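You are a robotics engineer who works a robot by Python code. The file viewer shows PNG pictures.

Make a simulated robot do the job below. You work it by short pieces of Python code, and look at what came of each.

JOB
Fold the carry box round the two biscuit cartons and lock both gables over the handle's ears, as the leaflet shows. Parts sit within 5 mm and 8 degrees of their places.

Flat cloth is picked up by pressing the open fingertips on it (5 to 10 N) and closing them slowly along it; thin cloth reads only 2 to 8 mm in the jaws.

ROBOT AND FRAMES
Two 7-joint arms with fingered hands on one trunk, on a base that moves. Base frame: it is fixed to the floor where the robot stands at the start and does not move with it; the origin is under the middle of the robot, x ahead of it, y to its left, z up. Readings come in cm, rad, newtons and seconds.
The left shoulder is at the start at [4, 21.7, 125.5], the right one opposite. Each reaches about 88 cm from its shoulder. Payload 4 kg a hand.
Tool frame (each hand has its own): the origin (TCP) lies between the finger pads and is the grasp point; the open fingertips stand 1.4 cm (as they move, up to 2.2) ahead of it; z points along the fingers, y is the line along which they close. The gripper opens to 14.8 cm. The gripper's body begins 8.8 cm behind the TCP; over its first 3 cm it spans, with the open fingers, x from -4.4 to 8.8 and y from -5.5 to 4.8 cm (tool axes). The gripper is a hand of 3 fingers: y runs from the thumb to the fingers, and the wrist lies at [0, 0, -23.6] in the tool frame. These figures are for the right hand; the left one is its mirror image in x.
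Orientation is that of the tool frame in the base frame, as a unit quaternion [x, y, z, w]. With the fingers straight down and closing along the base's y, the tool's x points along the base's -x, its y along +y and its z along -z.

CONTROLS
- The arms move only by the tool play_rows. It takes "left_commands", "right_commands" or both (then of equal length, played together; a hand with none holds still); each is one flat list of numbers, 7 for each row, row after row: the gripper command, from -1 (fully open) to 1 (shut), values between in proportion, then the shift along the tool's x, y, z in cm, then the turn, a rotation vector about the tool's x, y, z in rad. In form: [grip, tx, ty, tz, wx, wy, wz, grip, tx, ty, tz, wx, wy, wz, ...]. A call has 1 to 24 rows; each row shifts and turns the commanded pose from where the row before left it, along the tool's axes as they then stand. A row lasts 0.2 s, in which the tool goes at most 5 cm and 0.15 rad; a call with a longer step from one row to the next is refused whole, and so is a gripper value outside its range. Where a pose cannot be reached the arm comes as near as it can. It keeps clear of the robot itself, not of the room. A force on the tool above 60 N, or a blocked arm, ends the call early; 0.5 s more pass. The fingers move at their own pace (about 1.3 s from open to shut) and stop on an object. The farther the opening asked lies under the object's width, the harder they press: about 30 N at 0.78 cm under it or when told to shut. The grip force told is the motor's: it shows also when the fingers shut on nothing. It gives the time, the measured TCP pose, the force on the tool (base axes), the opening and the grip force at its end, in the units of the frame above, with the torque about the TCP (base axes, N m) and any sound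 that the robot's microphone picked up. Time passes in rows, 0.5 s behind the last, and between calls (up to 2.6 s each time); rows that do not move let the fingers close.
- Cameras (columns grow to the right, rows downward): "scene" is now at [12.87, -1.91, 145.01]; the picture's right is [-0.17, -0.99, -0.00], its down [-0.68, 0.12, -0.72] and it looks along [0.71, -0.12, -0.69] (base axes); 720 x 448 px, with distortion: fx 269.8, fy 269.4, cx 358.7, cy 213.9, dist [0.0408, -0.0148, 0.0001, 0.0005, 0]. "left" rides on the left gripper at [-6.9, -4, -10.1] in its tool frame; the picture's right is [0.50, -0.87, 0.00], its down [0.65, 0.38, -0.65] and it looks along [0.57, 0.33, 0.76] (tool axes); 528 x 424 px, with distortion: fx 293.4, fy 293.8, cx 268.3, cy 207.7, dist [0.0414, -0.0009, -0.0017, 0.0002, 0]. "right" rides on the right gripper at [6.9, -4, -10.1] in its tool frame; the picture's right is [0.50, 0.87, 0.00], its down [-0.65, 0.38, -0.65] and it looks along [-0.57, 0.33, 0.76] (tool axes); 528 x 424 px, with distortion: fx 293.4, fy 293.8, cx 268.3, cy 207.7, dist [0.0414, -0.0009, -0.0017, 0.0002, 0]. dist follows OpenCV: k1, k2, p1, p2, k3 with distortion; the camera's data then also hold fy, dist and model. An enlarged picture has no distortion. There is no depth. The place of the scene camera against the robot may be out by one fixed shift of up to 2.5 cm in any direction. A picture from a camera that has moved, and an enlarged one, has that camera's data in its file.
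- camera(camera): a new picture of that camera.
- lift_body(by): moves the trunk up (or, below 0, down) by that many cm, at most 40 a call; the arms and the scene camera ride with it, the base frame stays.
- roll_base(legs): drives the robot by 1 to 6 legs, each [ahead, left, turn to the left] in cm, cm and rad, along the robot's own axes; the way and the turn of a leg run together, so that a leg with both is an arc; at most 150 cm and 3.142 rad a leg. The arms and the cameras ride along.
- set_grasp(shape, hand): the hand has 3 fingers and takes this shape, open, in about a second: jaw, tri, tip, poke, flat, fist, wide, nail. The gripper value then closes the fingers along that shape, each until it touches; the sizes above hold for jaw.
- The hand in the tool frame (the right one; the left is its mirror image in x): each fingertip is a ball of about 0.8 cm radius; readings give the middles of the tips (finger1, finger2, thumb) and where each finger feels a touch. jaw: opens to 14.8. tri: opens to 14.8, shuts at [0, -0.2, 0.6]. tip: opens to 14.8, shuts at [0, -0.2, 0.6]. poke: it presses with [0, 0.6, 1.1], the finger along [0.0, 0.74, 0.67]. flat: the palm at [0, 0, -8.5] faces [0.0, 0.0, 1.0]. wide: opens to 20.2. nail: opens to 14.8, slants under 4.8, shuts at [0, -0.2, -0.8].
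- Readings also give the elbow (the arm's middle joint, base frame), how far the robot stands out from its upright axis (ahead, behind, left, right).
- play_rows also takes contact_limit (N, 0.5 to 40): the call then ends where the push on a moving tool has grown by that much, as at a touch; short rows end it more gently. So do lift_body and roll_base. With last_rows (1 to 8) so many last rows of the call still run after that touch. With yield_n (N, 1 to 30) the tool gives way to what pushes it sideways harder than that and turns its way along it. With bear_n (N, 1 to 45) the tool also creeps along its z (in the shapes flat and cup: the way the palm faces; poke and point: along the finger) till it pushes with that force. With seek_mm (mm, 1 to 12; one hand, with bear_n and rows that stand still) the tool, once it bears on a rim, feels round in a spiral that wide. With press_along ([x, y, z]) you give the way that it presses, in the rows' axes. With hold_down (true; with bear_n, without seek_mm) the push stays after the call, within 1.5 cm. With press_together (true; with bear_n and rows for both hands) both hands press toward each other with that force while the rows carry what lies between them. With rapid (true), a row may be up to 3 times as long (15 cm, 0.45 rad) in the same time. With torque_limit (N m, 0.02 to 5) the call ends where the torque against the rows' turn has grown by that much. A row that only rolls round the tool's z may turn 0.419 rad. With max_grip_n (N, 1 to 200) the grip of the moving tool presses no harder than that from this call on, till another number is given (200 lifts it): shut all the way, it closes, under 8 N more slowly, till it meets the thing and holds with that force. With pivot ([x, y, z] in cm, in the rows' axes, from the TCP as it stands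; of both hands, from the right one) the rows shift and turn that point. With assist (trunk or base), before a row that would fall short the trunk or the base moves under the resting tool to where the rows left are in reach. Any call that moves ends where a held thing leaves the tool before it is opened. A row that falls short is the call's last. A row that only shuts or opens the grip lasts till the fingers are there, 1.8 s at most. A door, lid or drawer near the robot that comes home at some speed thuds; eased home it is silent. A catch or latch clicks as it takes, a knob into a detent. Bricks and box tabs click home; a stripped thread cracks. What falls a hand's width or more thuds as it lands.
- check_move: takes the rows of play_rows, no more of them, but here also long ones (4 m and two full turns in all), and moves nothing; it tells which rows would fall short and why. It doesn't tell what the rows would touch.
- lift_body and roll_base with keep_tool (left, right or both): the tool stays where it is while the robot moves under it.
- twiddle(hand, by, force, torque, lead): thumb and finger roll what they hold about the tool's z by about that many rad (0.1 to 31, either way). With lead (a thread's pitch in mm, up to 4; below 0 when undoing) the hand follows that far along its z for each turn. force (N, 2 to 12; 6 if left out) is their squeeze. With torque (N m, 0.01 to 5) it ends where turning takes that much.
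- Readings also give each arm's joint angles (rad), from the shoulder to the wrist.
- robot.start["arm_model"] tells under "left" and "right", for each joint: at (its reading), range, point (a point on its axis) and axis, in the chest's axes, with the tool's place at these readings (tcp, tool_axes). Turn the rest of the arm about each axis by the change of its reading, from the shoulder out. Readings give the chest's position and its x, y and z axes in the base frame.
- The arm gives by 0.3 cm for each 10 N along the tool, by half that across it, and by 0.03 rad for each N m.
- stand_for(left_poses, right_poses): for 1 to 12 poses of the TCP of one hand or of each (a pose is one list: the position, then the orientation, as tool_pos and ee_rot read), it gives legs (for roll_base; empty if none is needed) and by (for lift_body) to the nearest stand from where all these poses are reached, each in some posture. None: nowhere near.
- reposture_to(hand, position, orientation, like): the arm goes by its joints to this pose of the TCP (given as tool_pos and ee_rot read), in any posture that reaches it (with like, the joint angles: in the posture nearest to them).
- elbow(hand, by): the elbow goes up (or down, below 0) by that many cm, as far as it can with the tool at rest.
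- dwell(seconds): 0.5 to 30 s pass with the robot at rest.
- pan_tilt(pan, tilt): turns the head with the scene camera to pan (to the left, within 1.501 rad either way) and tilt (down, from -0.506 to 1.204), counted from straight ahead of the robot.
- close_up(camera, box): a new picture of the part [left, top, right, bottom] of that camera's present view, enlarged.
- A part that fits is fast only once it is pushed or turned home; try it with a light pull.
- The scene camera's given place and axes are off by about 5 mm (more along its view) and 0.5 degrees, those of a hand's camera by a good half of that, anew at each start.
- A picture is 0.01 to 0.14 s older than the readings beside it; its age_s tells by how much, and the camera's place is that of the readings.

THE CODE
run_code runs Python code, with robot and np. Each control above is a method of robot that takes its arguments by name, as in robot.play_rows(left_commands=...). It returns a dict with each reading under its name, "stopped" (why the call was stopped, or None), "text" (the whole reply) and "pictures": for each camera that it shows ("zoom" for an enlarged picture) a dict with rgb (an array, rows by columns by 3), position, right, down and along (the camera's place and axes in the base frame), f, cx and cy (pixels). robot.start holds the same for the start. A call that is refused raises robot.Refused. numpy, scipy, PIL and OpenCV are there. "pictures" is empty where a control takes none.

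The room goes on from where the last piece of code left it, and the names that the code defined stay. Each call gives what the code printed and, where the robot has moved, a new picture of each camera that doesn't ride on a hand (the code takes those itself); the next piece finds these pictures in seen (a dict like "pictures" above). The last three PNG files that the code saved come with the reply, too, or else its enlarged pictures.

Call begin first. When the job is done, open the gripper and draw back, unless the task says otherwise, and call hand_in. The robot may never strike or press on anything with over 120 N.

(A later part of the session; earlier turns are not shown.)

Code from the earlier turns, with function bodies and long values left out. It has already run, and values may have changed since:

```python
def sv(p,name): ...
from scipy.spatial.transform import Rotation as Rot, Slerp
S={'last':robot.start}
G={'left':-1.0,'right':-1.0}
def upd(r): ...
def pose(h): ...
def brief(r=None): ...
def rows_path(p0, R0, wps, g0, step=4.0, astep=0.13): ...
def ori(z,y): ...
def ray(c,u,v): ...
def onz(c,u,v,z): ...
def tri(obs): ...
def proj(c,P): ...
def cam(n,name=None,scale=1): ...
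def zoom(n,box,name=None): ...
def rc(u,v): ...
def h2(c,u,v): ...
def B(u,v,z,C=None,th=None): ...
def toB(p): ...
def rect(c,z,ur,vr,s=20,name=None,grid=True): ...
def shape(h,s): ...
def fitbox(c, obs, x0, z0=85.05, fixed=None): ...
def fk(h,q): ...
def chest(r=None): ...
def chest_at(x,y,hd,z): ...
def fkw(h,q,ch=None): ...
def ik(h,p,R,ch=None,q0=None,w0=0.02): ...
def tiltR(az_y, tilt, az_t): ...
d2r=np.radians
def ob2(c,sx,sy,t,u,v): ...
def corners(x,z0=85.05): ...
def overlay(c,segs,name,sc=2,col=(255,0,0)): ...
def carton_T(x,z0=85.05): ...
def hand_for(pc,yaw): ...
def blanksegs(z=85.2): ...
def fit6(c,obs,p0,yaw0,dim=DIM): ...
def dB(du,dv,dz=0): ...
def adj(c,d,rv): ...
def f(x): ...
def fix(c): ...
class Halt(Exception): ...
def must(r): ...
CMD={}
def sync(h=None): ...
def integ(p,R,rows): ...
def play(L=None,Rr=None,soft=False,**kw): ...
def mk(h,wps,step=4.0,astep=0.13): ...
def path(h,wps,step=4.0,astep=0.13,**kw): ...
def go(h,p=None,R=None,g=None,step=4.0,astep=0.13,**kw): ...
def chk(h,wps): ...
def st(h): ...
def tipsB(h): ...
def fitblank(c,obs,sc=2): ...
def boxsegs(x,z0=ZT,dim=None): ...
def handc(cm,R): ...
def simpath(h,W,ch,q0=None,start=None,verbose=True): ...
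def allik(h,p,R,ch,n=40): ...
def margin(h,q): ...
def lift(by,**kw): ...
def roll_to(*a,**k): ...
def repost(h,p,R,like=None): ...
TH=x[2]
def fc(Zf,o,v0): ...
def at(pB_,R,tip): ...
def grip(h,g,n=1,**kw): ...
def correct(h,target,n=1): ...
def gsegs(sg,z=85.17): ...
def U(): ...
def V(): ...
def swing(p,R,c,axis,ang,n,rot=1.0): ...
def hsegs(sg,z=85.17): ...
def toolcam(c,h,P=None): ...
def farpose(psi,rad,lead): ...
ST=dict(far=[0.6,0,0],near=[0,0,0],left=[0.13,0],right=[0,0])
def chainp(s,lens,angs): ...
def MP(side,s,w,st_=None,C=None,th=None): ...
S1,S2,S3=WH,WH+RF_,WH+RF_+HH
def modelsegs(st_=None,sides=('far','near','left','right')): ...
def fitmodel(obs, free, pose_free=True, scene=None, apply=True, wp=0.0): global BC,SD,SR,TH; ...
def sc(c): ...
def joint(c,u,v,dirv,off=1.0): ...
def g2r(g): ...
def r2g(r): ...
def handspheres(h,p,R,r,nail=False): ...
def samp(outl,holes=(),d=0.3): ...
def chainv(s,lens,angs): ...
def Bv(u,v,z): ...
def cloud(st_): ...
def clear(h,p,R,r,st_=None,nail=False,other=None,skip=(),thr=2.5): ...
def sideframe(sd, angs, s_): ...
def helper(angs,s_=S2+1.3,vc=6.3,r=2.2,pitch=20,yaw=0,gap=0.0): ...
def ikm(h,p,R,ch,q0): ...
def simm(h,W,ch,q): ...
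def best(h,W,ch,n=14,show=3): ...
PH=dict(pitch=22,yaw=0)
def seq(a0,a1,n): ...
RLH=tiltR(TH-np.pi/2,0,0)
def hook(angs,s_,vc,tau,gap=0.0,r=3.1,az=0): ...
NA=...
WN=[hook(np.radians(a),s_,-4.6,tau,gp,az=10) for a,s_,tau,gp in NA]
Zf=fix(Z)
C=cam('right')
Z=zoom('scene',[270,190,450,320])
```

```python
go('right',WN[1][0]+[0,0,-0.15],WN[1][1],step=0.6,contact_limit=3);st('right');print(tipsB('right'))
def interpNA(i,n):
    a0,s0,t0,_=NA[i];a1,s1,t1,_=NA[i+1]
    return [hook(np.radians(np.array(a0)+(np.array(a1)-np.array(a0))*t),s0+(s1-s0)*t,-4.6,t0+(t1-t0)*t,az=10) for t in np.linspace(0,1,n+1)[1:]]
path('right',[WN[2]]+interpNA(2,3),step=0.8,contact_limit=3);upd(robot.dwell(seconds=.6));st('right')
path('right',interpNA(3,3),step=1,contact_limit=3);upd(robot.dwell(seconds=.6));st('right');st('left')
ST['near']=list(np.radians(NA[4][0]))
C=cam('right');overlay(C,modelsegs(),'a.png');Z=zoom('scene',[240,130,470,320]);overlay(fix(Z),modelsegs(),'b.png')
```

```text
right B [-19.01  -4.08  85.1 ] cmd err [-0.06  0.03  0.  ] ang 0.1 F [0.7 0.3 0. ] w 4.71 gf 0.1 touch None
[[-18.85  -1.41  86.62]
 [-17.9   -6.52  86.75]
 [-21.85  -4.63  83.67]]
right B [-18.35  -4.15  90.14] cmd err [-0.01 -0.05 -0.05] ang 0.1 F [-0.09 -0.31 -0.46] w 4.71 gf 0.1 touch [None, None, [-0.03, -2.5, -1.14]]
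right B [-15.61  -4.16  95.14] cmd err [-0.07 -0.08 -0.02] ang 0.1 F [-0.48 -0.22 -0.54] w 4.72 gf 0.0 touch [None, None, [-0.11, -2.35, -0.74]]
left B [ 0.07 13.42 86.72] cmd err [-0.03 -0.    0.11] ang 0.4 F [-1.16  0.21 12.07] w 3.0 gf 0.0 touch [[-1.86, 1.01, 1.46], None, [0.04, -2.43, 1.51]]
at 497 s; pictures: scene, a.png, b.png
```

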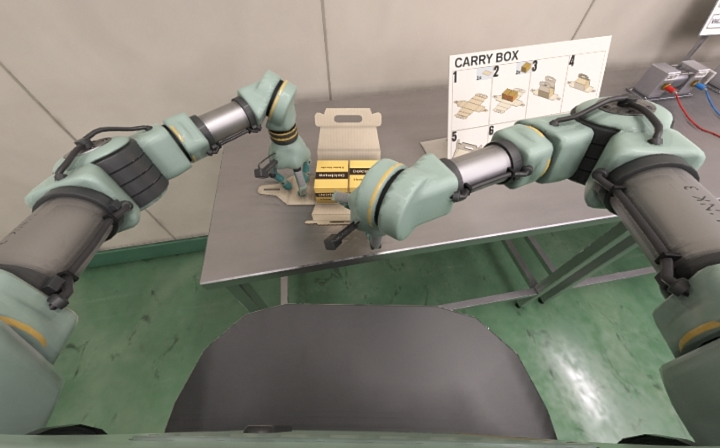

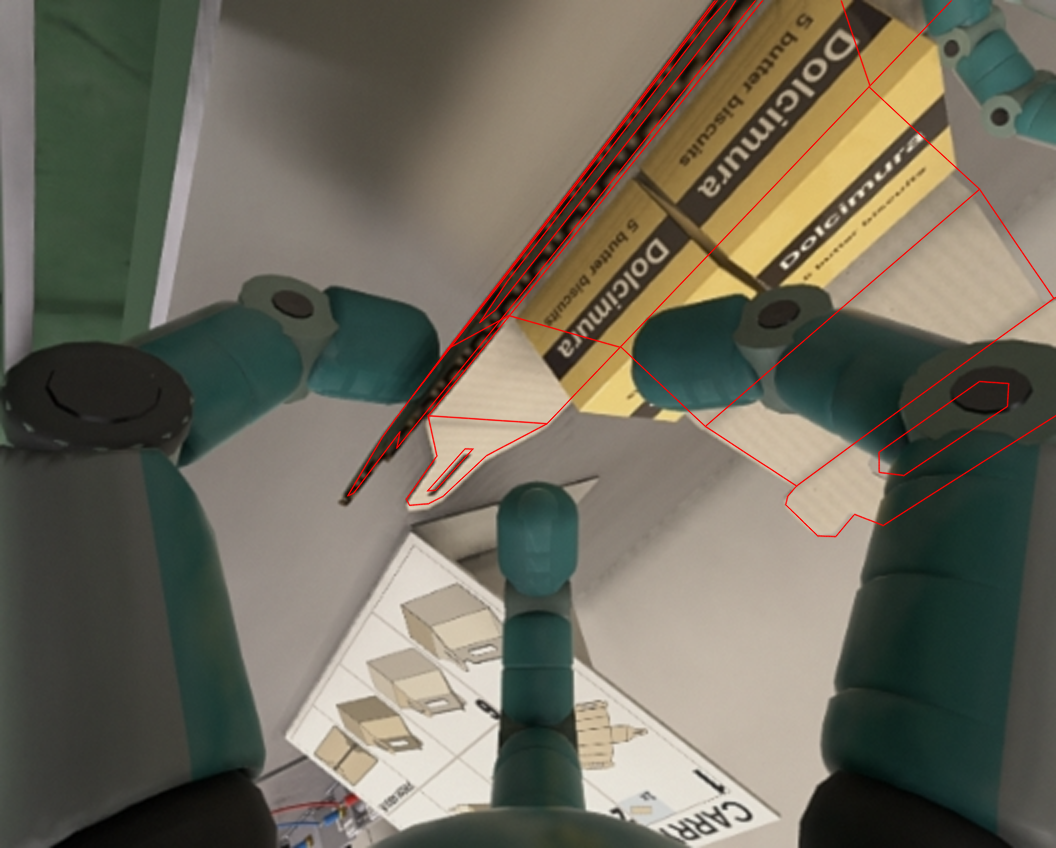

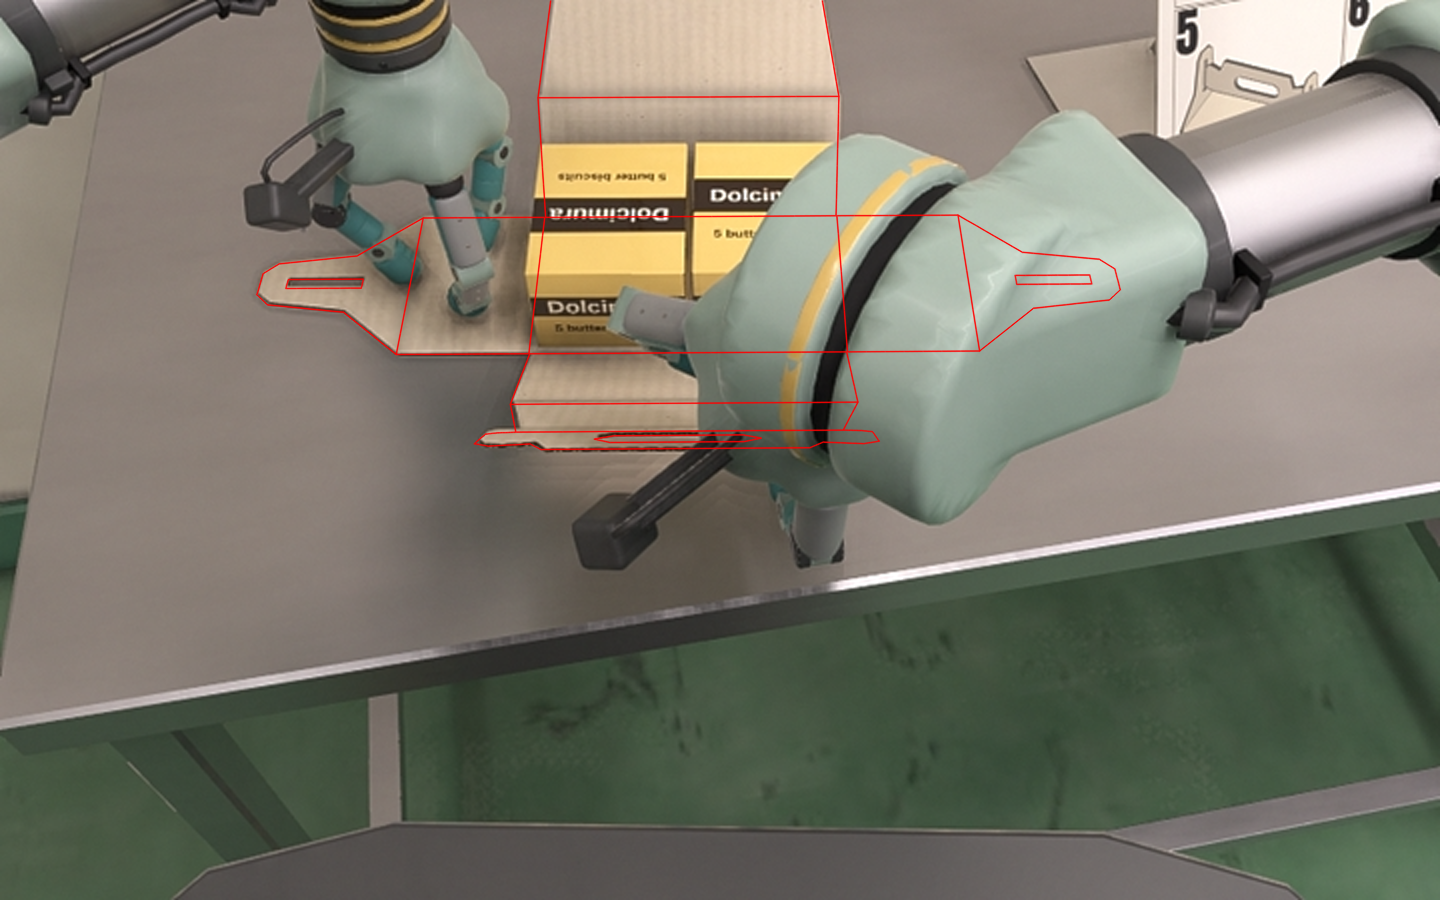

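```python
for i in(4,5,6):
    path('right',interpNA(i,4),step=1,contact_limit=3);upd(robot.dwell(seconds=.6));st('right')
upd(robot.dwell(seconds=3))
ST['near']=list(np.radians(NA[-1][0]))
C=cam('right');overlay(C,modelsegs(),'a.png')
path('right',[hook(np.radians([a,b,1]),S3-2,-4.6,t,az=10) for a,b,t in((83,9,22),(76,7,24),(70,5,25),(64,3,26),(58,2,27))],step=1,contact_limit=3);upd(robot.dwell(seconds=.6));st('right')
go('right',*hook(np.radians([58,2,1]),S3+5,-4.6,27,az=10),step=1.5,contact_limit=3)
go('right',B(-14,-16,108),step=3)
ST['near']=list(np.radians([63,3,1]))
Z=zoom('scene',[240,100,470,290]);overlay(fix(Z),modelsegs(),'b.png')
```

```text
right B [-11.3   -4.09  98.53] cmd err [ 0.07 -0.03  0.07] ang 0.1 F [-0.53  0.3  -0.18] w 4.71 gf 0.1 touch [None, None, [-0.06, -2.49, -0.6]]
right B [ -6.78  -4.18 100.4 ] cmd err [-0.25 -0.13 -0.17] ang 0.1 F [-0.56 -0.16 -0.23] w 4.71 gf 0.1 touch [None, None, [-0.32, -2.64, -0.08]]
right B [ -1.03  -3.95 101.02] cmd err [0.09 0.1  0.09] ang 0.2 F [-0.58  0.24  0.66] w 4.71 gf 0.0 touch [None, None, [-0.49, -2.68, 0.23]]
right B [-10.77  -4.05  98.65] cmd err [-0.01  0.01 -0.03] ang 0.2 F [ 0.3  -0.19 -0.17] w 4.69 gf 0.0 touch None
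at 521 s; pictures: scene, a.png, b.png
```

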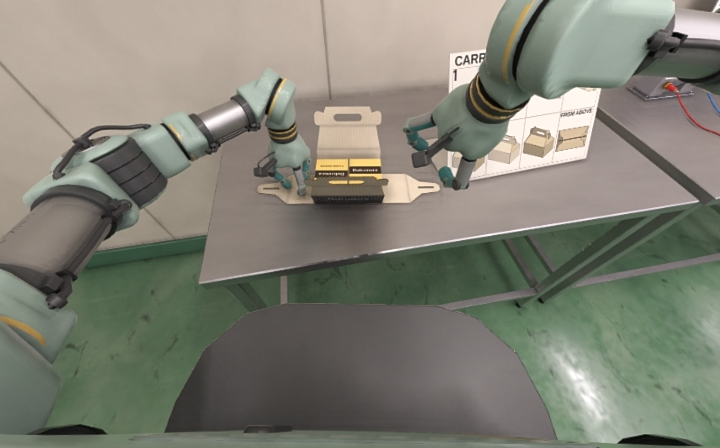

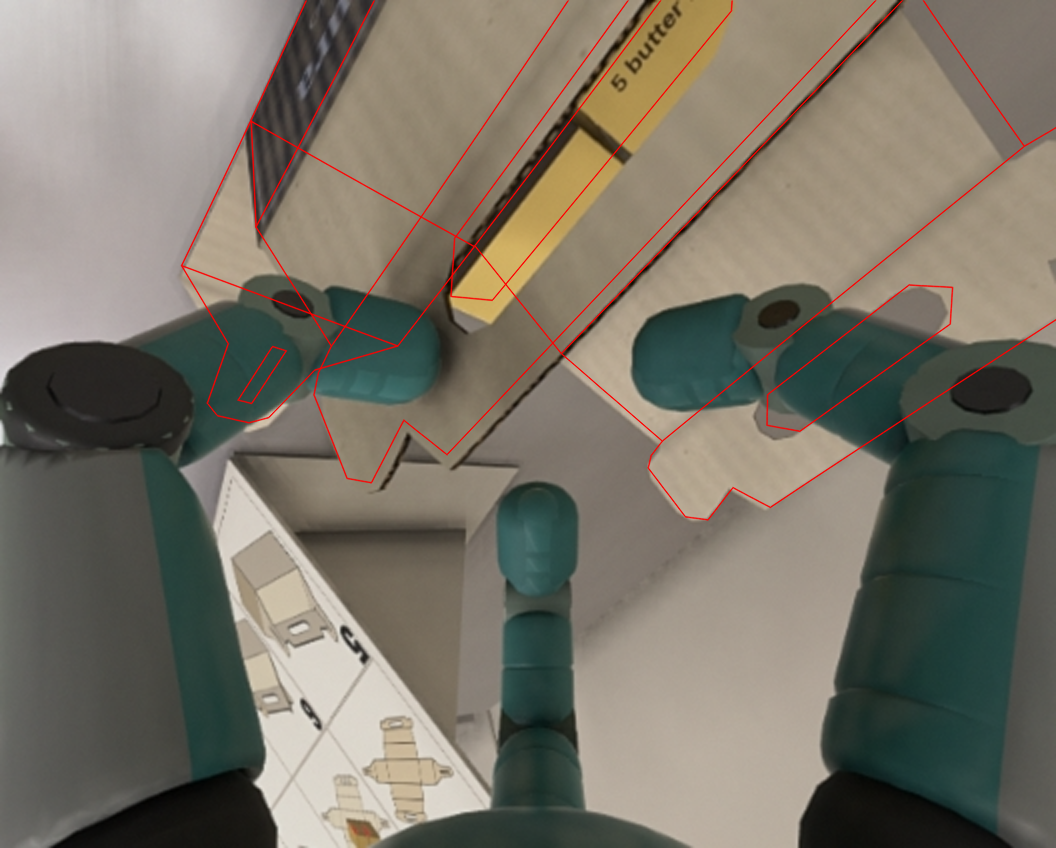

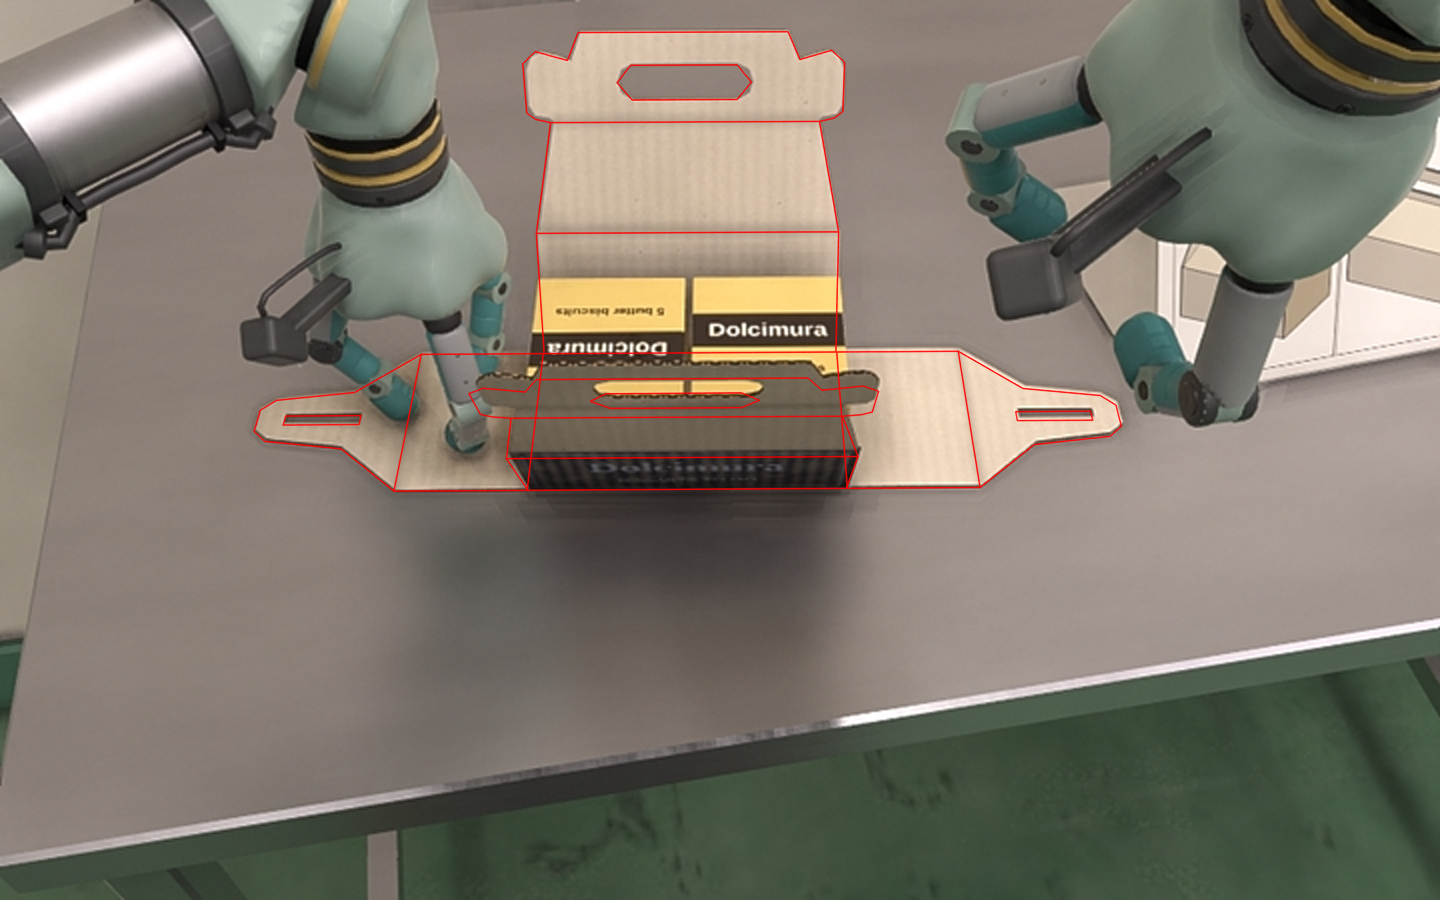

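```python
ST['near']=list(np.radians([66,3.5,1]))
sync('left');go('left',CMD['left'][0]+dB(0,0.5,2),step=0.7);go('left',B(0,18,92),step=2);go('left',B(2,22,103),step=3)
shape('right','jaw');grip('right',r2g(6.5),2)
roll_to(16,-8,-0.2,keep_tool='both');upd(robot.pan_tilt(pan=0.08,tilt=0.85))
def holder(angs,r,tau,gap=0.0,s_=S2+0.5,vc=0):
    p,n,t=sideframe('near',angs,s_);ball=p+V()*vc+n*(0.9+gap)
    R=tiltR(TH+np.pi,d2r(tau),TH);return ball-R.apply([0,r/2,0.6]),R
RH=2.4
GA=[([66,3.5,1],[63,3,0],38,1.5),([66,3.5,1],[63,3,0],38,0),([80,7,0],[80,7,0],40,0),([91,11,0],[91,11,0],40,0),([92,13,0],[92,13,0],25,0),([92,13,0],[92,13,0],10,0),([92,13,0],[92,13,0],0,0)]
WR=[];WL=[]
for an,af,tau,gp in GA:
    an=np.radians(an);af=np.radians(af);st_=dict(ST,near=an,far=af)
    a=holder(an,6.5,tau,gp);b=helper(af,r=RH,gap=gp/3,**PH);WR.append(a);WL.append(b)
    print(toB(a[0]),clear('right',*a,6.5,st_,other=('left',*b,RH),skip=[('near','f1tip'),('near','f2tip')]),'|',clear('left',*b,RH,st_,skip=[('far','thtip')]))
print(S['last']['left_joint angles'],S['last']['right_joint angles'])
Rmid=tiltR(TH+np.pi/2,d2r(30),TH)
chk('right',[(B(-16,-10,107),Rmid),(WR[0][0]+dB(-3,0,5),WR[0][1])]+WR)
pre=helper(np.radians([63,3,0]),r=RH,gap=.4,vc=15,**PH)
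chk('left',[pre]+WL)
```

```text
[14.71, -8.0, -0.161] None
[-10.33   0.    99.23] {'near': ('f2L0', 1.7)} | {'far': ('thL0', 0.7)}
[-8.92  0.   99.73] {'near': ('f2L0', 0.2)} | {'far': ('thL0', 0.2)}
[ -5.51   0.   100.96] {'near': ('f2L0', 0.5)} | {'far': ('thL0', 0.3)}
[ -2.47  -0.   101.16] {'far': ('thtip', 1.6), 'near': ('f1L0', 0.7), 'hand': ('f2tip', 'f2tip', 3.8)} | {'far': ('thL0', 0.4), 'near': ('f2L1', 1.8)}
[ -1.41  -0.   100.49] {'far': ('thL0', 1.5), 'near': ('f1L0', 0.5), 'hand': ('f2L0', 'f2L0', 2.7)} | {'far': ('thL0', 0.4), 'near': ('f2L0', 0.6)}
[-1.01 -0.   99.73] {'far': ('thL0', 1.7), 'near': ('f2L0', 0.3), 'hand': ('f2L0', 'f2L0', 2.3)} | {'far': ('thL0', 0.4), 'near': ('f2L0', 0.6)}
[-0.86 -0.   99.18] {'far': ('thtip', 1.5), 'near': ('f2L0', 0.2), 'hand': ('f2L1', 'f2L0', 1.8)} | {'far': ('thL0', 0.4), 'near': ('f2L0', 0.6)}
[1.539, 0.689, -1.351, 1.529, -2.389, 2.204, 1.646] [1.829, 0.733, -1.525, 2.508, 1.99, -1.888, 2.197]
every row is in reach
every row is in reach
at 530 s; pictures: scene
```

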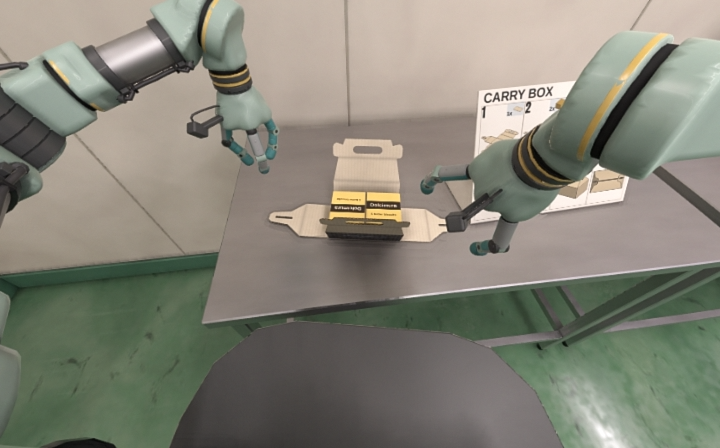

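```python
path('right',[(B(-14,-10,109),Rmid),(WR[0][0]+dB(-4,0,7),WR[0][1])],step=3)
go('right',WR[0][0]+dB(-0.8,0,0),step=1.5,contact_limit=3)
go('left',pre[0]+dB(0,4,2),pre[1],g=r2g(RH),step=3);go('left',*pre,step=1.5);upd(robot.dwell(seconds=.6))
st('left');st('right');print(tipsB('right'),tipsB('left'))
CL=cam('left');overlay(CL,modelsegs(),'a.png');CR=cam('right');overlay(CR,modelsegs(),'b.png');Z=zoom('scene',[250,120,470,280]);overlay(fix(Z),modelsegs(),'c.png')
```

```text
left B [10.15 15.09 98.65] cmd err [-0.09 -0.13  0.12] ang 0.2 F [-0.07 -0.09 -0.09] w 3.1 gf 0.1 touch None
right B [-11.26   0.29  99.22] cmd err [-0.13  0.29 -0.01] ang 0.2 F [-0.17  0.15  0.03] w 11.32 gf 0.0 touch None
[[-13.46  -5.26  96.76]
 [-13.43   5.86  96.75]
 [ -5.75   0.37 102.76]] [[  8.28  15.09  97.  ]
 [  9.82  13.58 100.72]
 [ 12.42  14.88  97.53]]
at 546 s; pictures: scene, a.png, b.png, c.png
```

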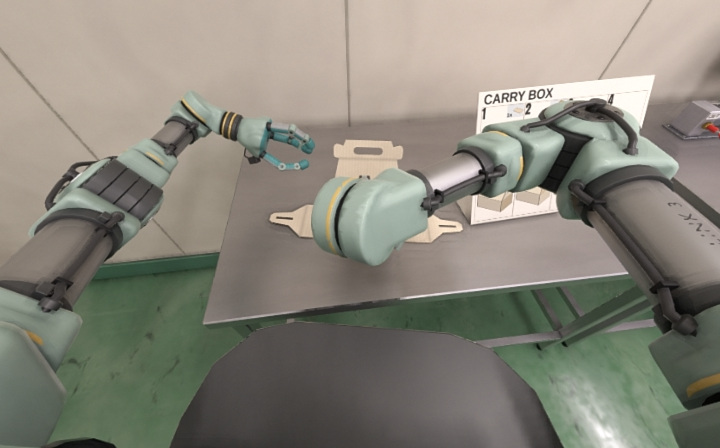

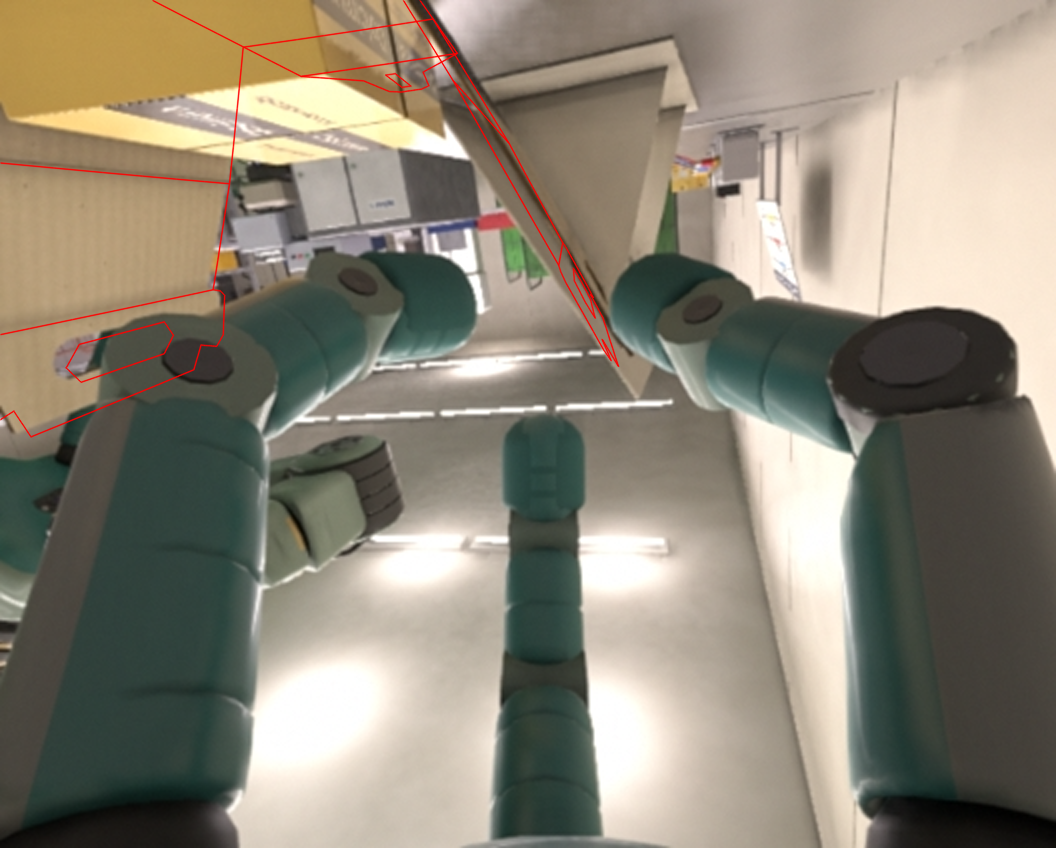

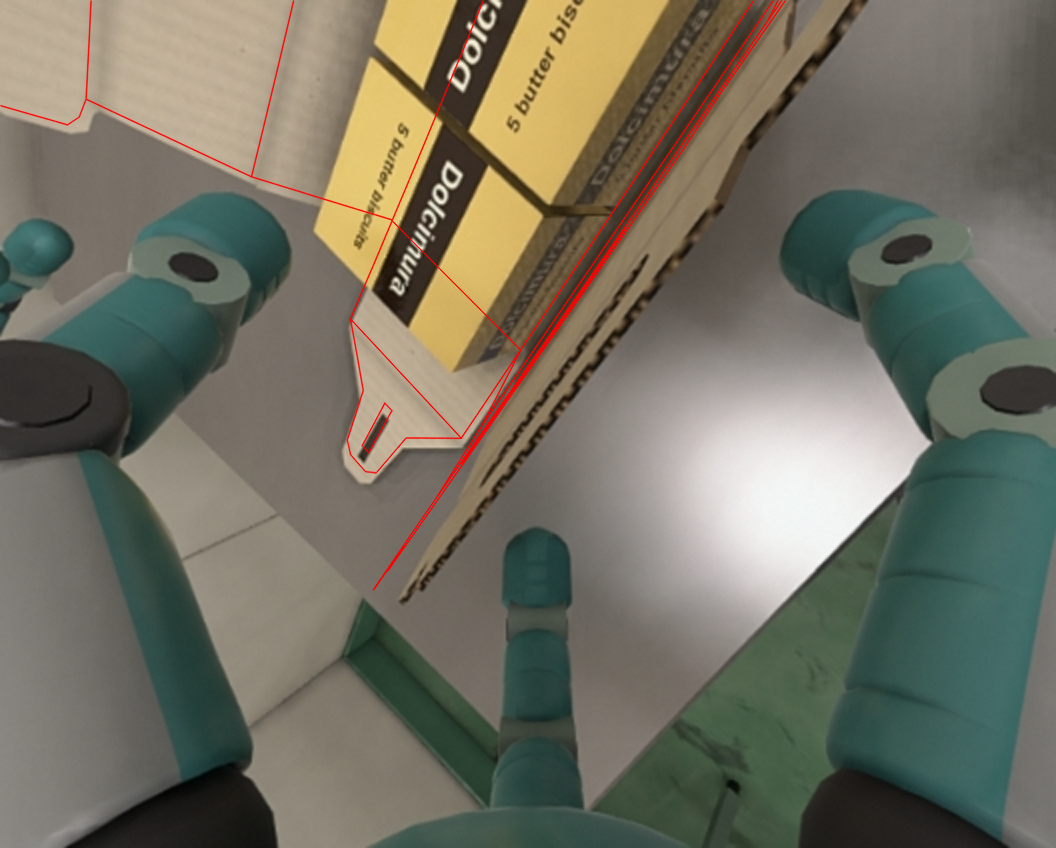

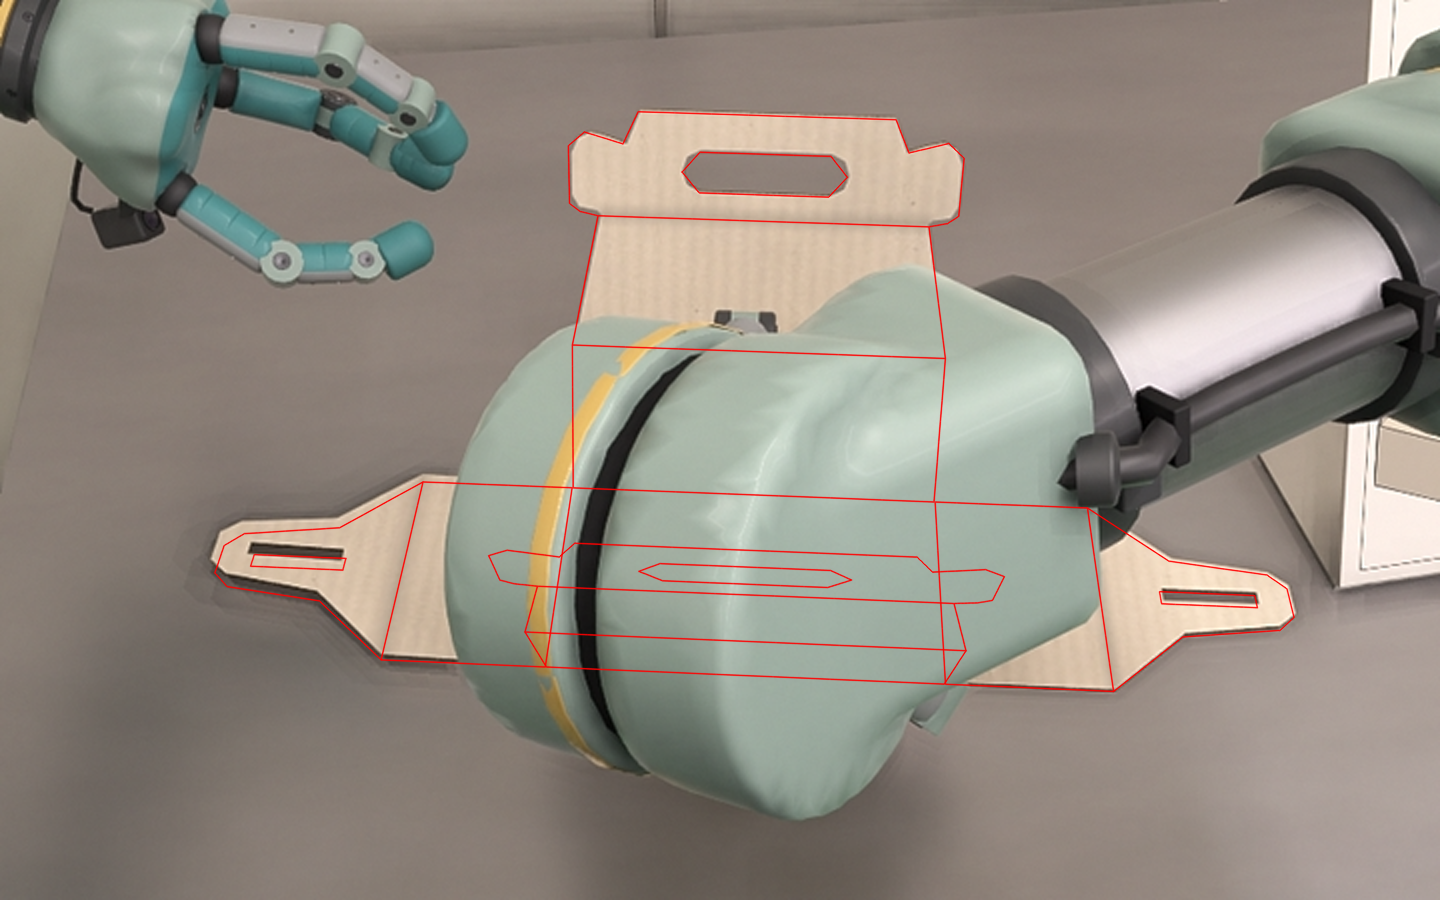

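```python
def both(WL,WR,step=1.0,astep=0.08,**kw):
    L=[];Rr=[];cl,cr=CMD['left'],CMD['right'];gl,gr=G['left'],G['right']
    for a,b in zip(WL,WR):
        if len(a)>2: gl=a[2]
        if len(b)>2: gr=b[2]
        n=max(1,*[int(np.ceil(max(np.linalg.norm(x[0]-c[0])/step,(c[1].inv()*x[1]).magnitude()/astep))) for x,c in((a,cl),(b,cr))])
        for X,x,c,g in((L,a,cl,gl),(Rr,b,cr,gr)):
            rv=(c[1].inv()*x[1]).as_rotvec()
            X+=rows_path(*c,[(c[0]+(x[0]-c[0])*i/n,c[1]*Rot.from_rotvec(rv*i/n),g) for i in range(1,n+1)],g,100,3)
        cl,cr=(a[0],a[1]),(b[0],b[1])
    return play(L,Rr,**kw)
a0=np.radians([62,2.5,0])
go('left',*helper(a0,r=RH,gap=.6,vc=15,**PH),step=1)
go('left',*helper(a0,r=RH,gap=.6,**PH),step=1.2,contact_limit=2.5);st('left')
def stage(alist,taus): 
    return [helper(np.radians(a),r=RH,**PH) for a in alist],[holder(np.radians(a),6.5,t) for a,t in zip(alist,taus)]
both(*stage([[62,2.5,0],[68,4,0],[74,5.5,0],[80,7,0]],[38,38,39,40]),contact_limit=3);upd(robot.dwell(seconds=.6));st('left');st('right')
both(*stage([[85,9,0],[90,11,0]],[40,40]),contact_limit=3);upd(robot.dwell(seconds=.6));st('left');st('right')
ST['far']=list(np.radians([90,11,0]));ST['near']=list(np.radians([90,11,0]));ST['left']=[0.05,0]
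CL=cam('left');overlay(CL,modelsegs(),'a.png');CR=cam('right');overlay(CR,modelsegs(),'b.png');Z=zoom('scene',[250,120,470,280]);overlay(fix(Z),modelsegs(),'c.png')
```

```text
left B [10.58  6.37 98.41] cmd err [-0.13 -0.12  0.08] ang 0.4 F [0.4 0.8 0.2] w 3.1 gf 0.0 touch None
left B [ 5.11  6.69 99.71] cmd err [-0.12 -0.12  0.17] ang 0.3 F [0.15 0.1  0.09] w 3.33 gf 0.1 touch None
right B [ -5.49   0.04 100.95] cmd err [ 0.01  0.04 -0.01] ang 0.4 F [-0.62 -0.04 -0.27] w 11.3 gf 0.0 touch None
left B [ 2.31  6.91 98.97] cmd err [ 0.03 -0.1  -0.26] ang 0.2 F [ 0.27 -0.09  0.25] w 3.37 gf 0.0 touch [None, None, [0.01, -1.67, 0.56]]
right B [ -2.79  -0.03 101.22] cmd err [-0.09 -0.03  0.05] ang 0.4 F [-1.03  0.12  0.12] w 11.27 gf 0.2 touch [None, [-6.09, 3.0, 1.43], None]
at 558 s; pictures: scene, a.png, b.png, c.png
```

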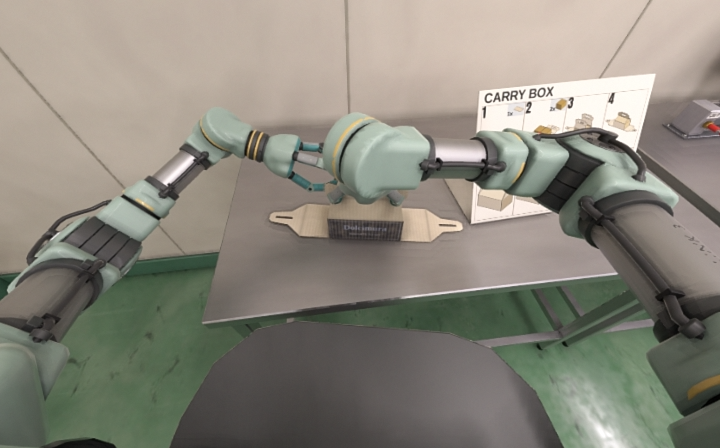

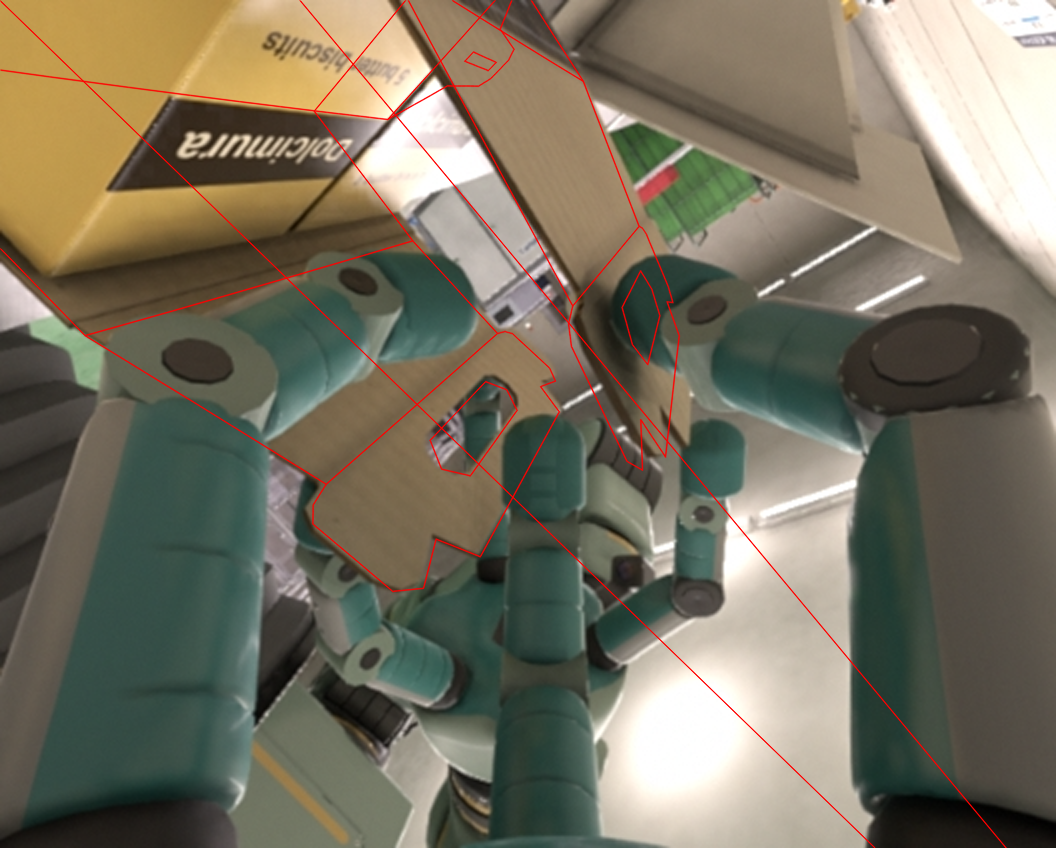

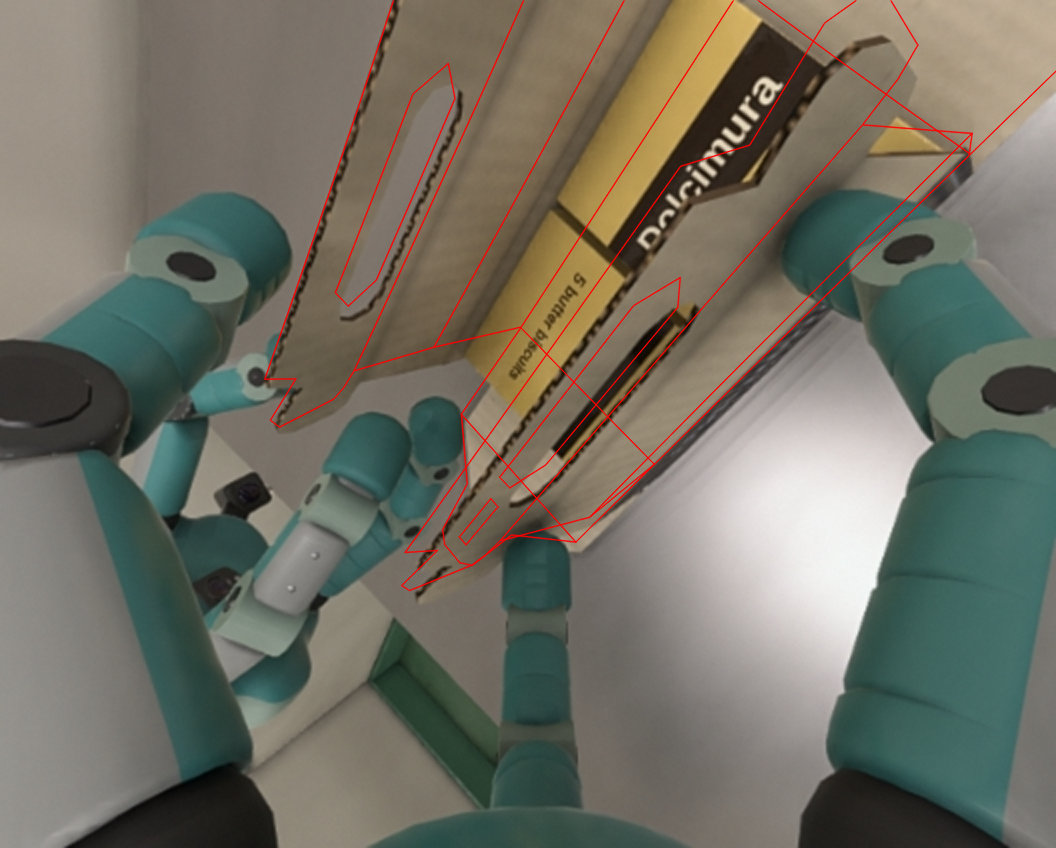

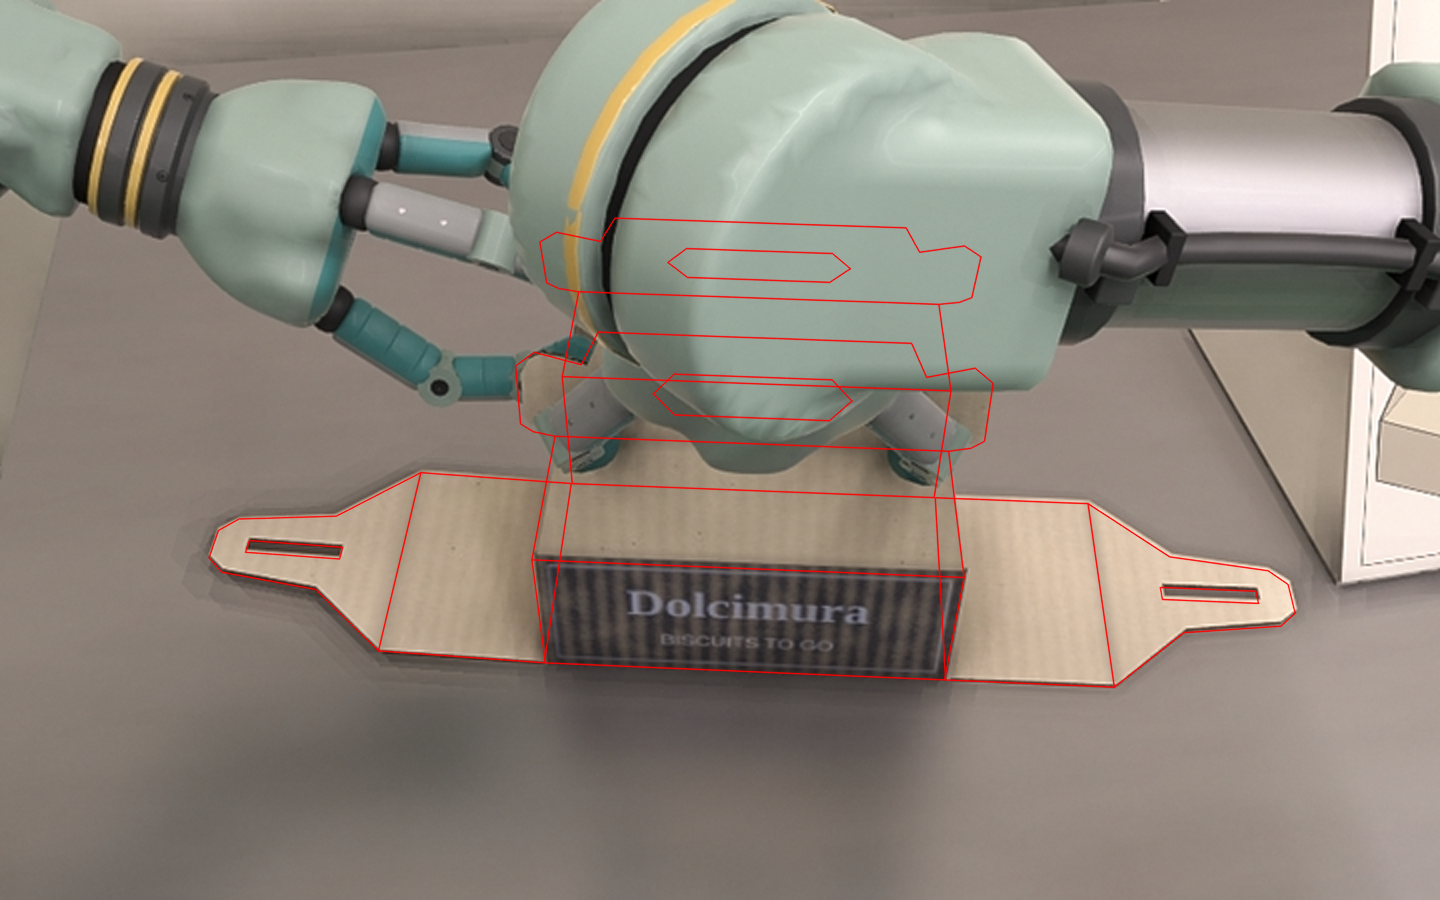

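```python
A=[91,13,0]
both(*stage([A,A,A],[38,30,22]),contact_limit=3);upd(robot.dwell(seconds=.6));st('left');st('right')
both(*stage([A,A,A],[14,7,0]),contact_limit=3);upd(robot.dwell(seconds=.6));st('left');st('right');print(tipsB('right'))
ST['far']=list(np.radians(A));ST['near']=list(np.radians(A))
CL=cam('left');overlay(CL,modelsegs(),'a.png');CR=cam('right');overlay(CR,modelsegs(),'b.png');Z=zoom('scene',[270,110,450,260]);overlay(fix(Z),modelsegs(),'c.png')
```

```text
left B [ 1.74  6.93 98.83] cmd err [-0.05 -0.13 -0.26] ang 0.2 F [ 0.79 -0.1  -0.21] w 3.33 gf 0.1 touch [None, None, [0.05, -1.78, 0.63]]
right B [ -1.52  -0.04 100.24] cmd err [ 0.03 -0.04 -0.13] ang 0.2 F [-0.26 -0.04  0.52] w 11.34 gf 0.1 touch [[5.66, 2.6, 0.96], [-5.6, 2.59, 0.96], None]
left B [ 1.73  6.95 98.84] cmd err [-0.06 -0.11 -0.25] ang 0.2 F [0.69 0.31 0.19] w 3.26 gf 0.1 touch [None, None, [-0.01, -1.79, 0.69]]
right B [-1.19  0.11 99.24] cmd err [-0.1   0.11  0.05] ang 0.4 F [-0.71 -0.25  0.31] w 11.41 gf 0.1 touch [None, [-5.61, 2.54, 0.78], None]
[[-4.41 -5.46 98.6 ]
 [-4.42  5.73 98.66]
 [ 5.28  0.13 98.62]]
at 562 s; pictures: scene, a.png, b.png, c.png
```

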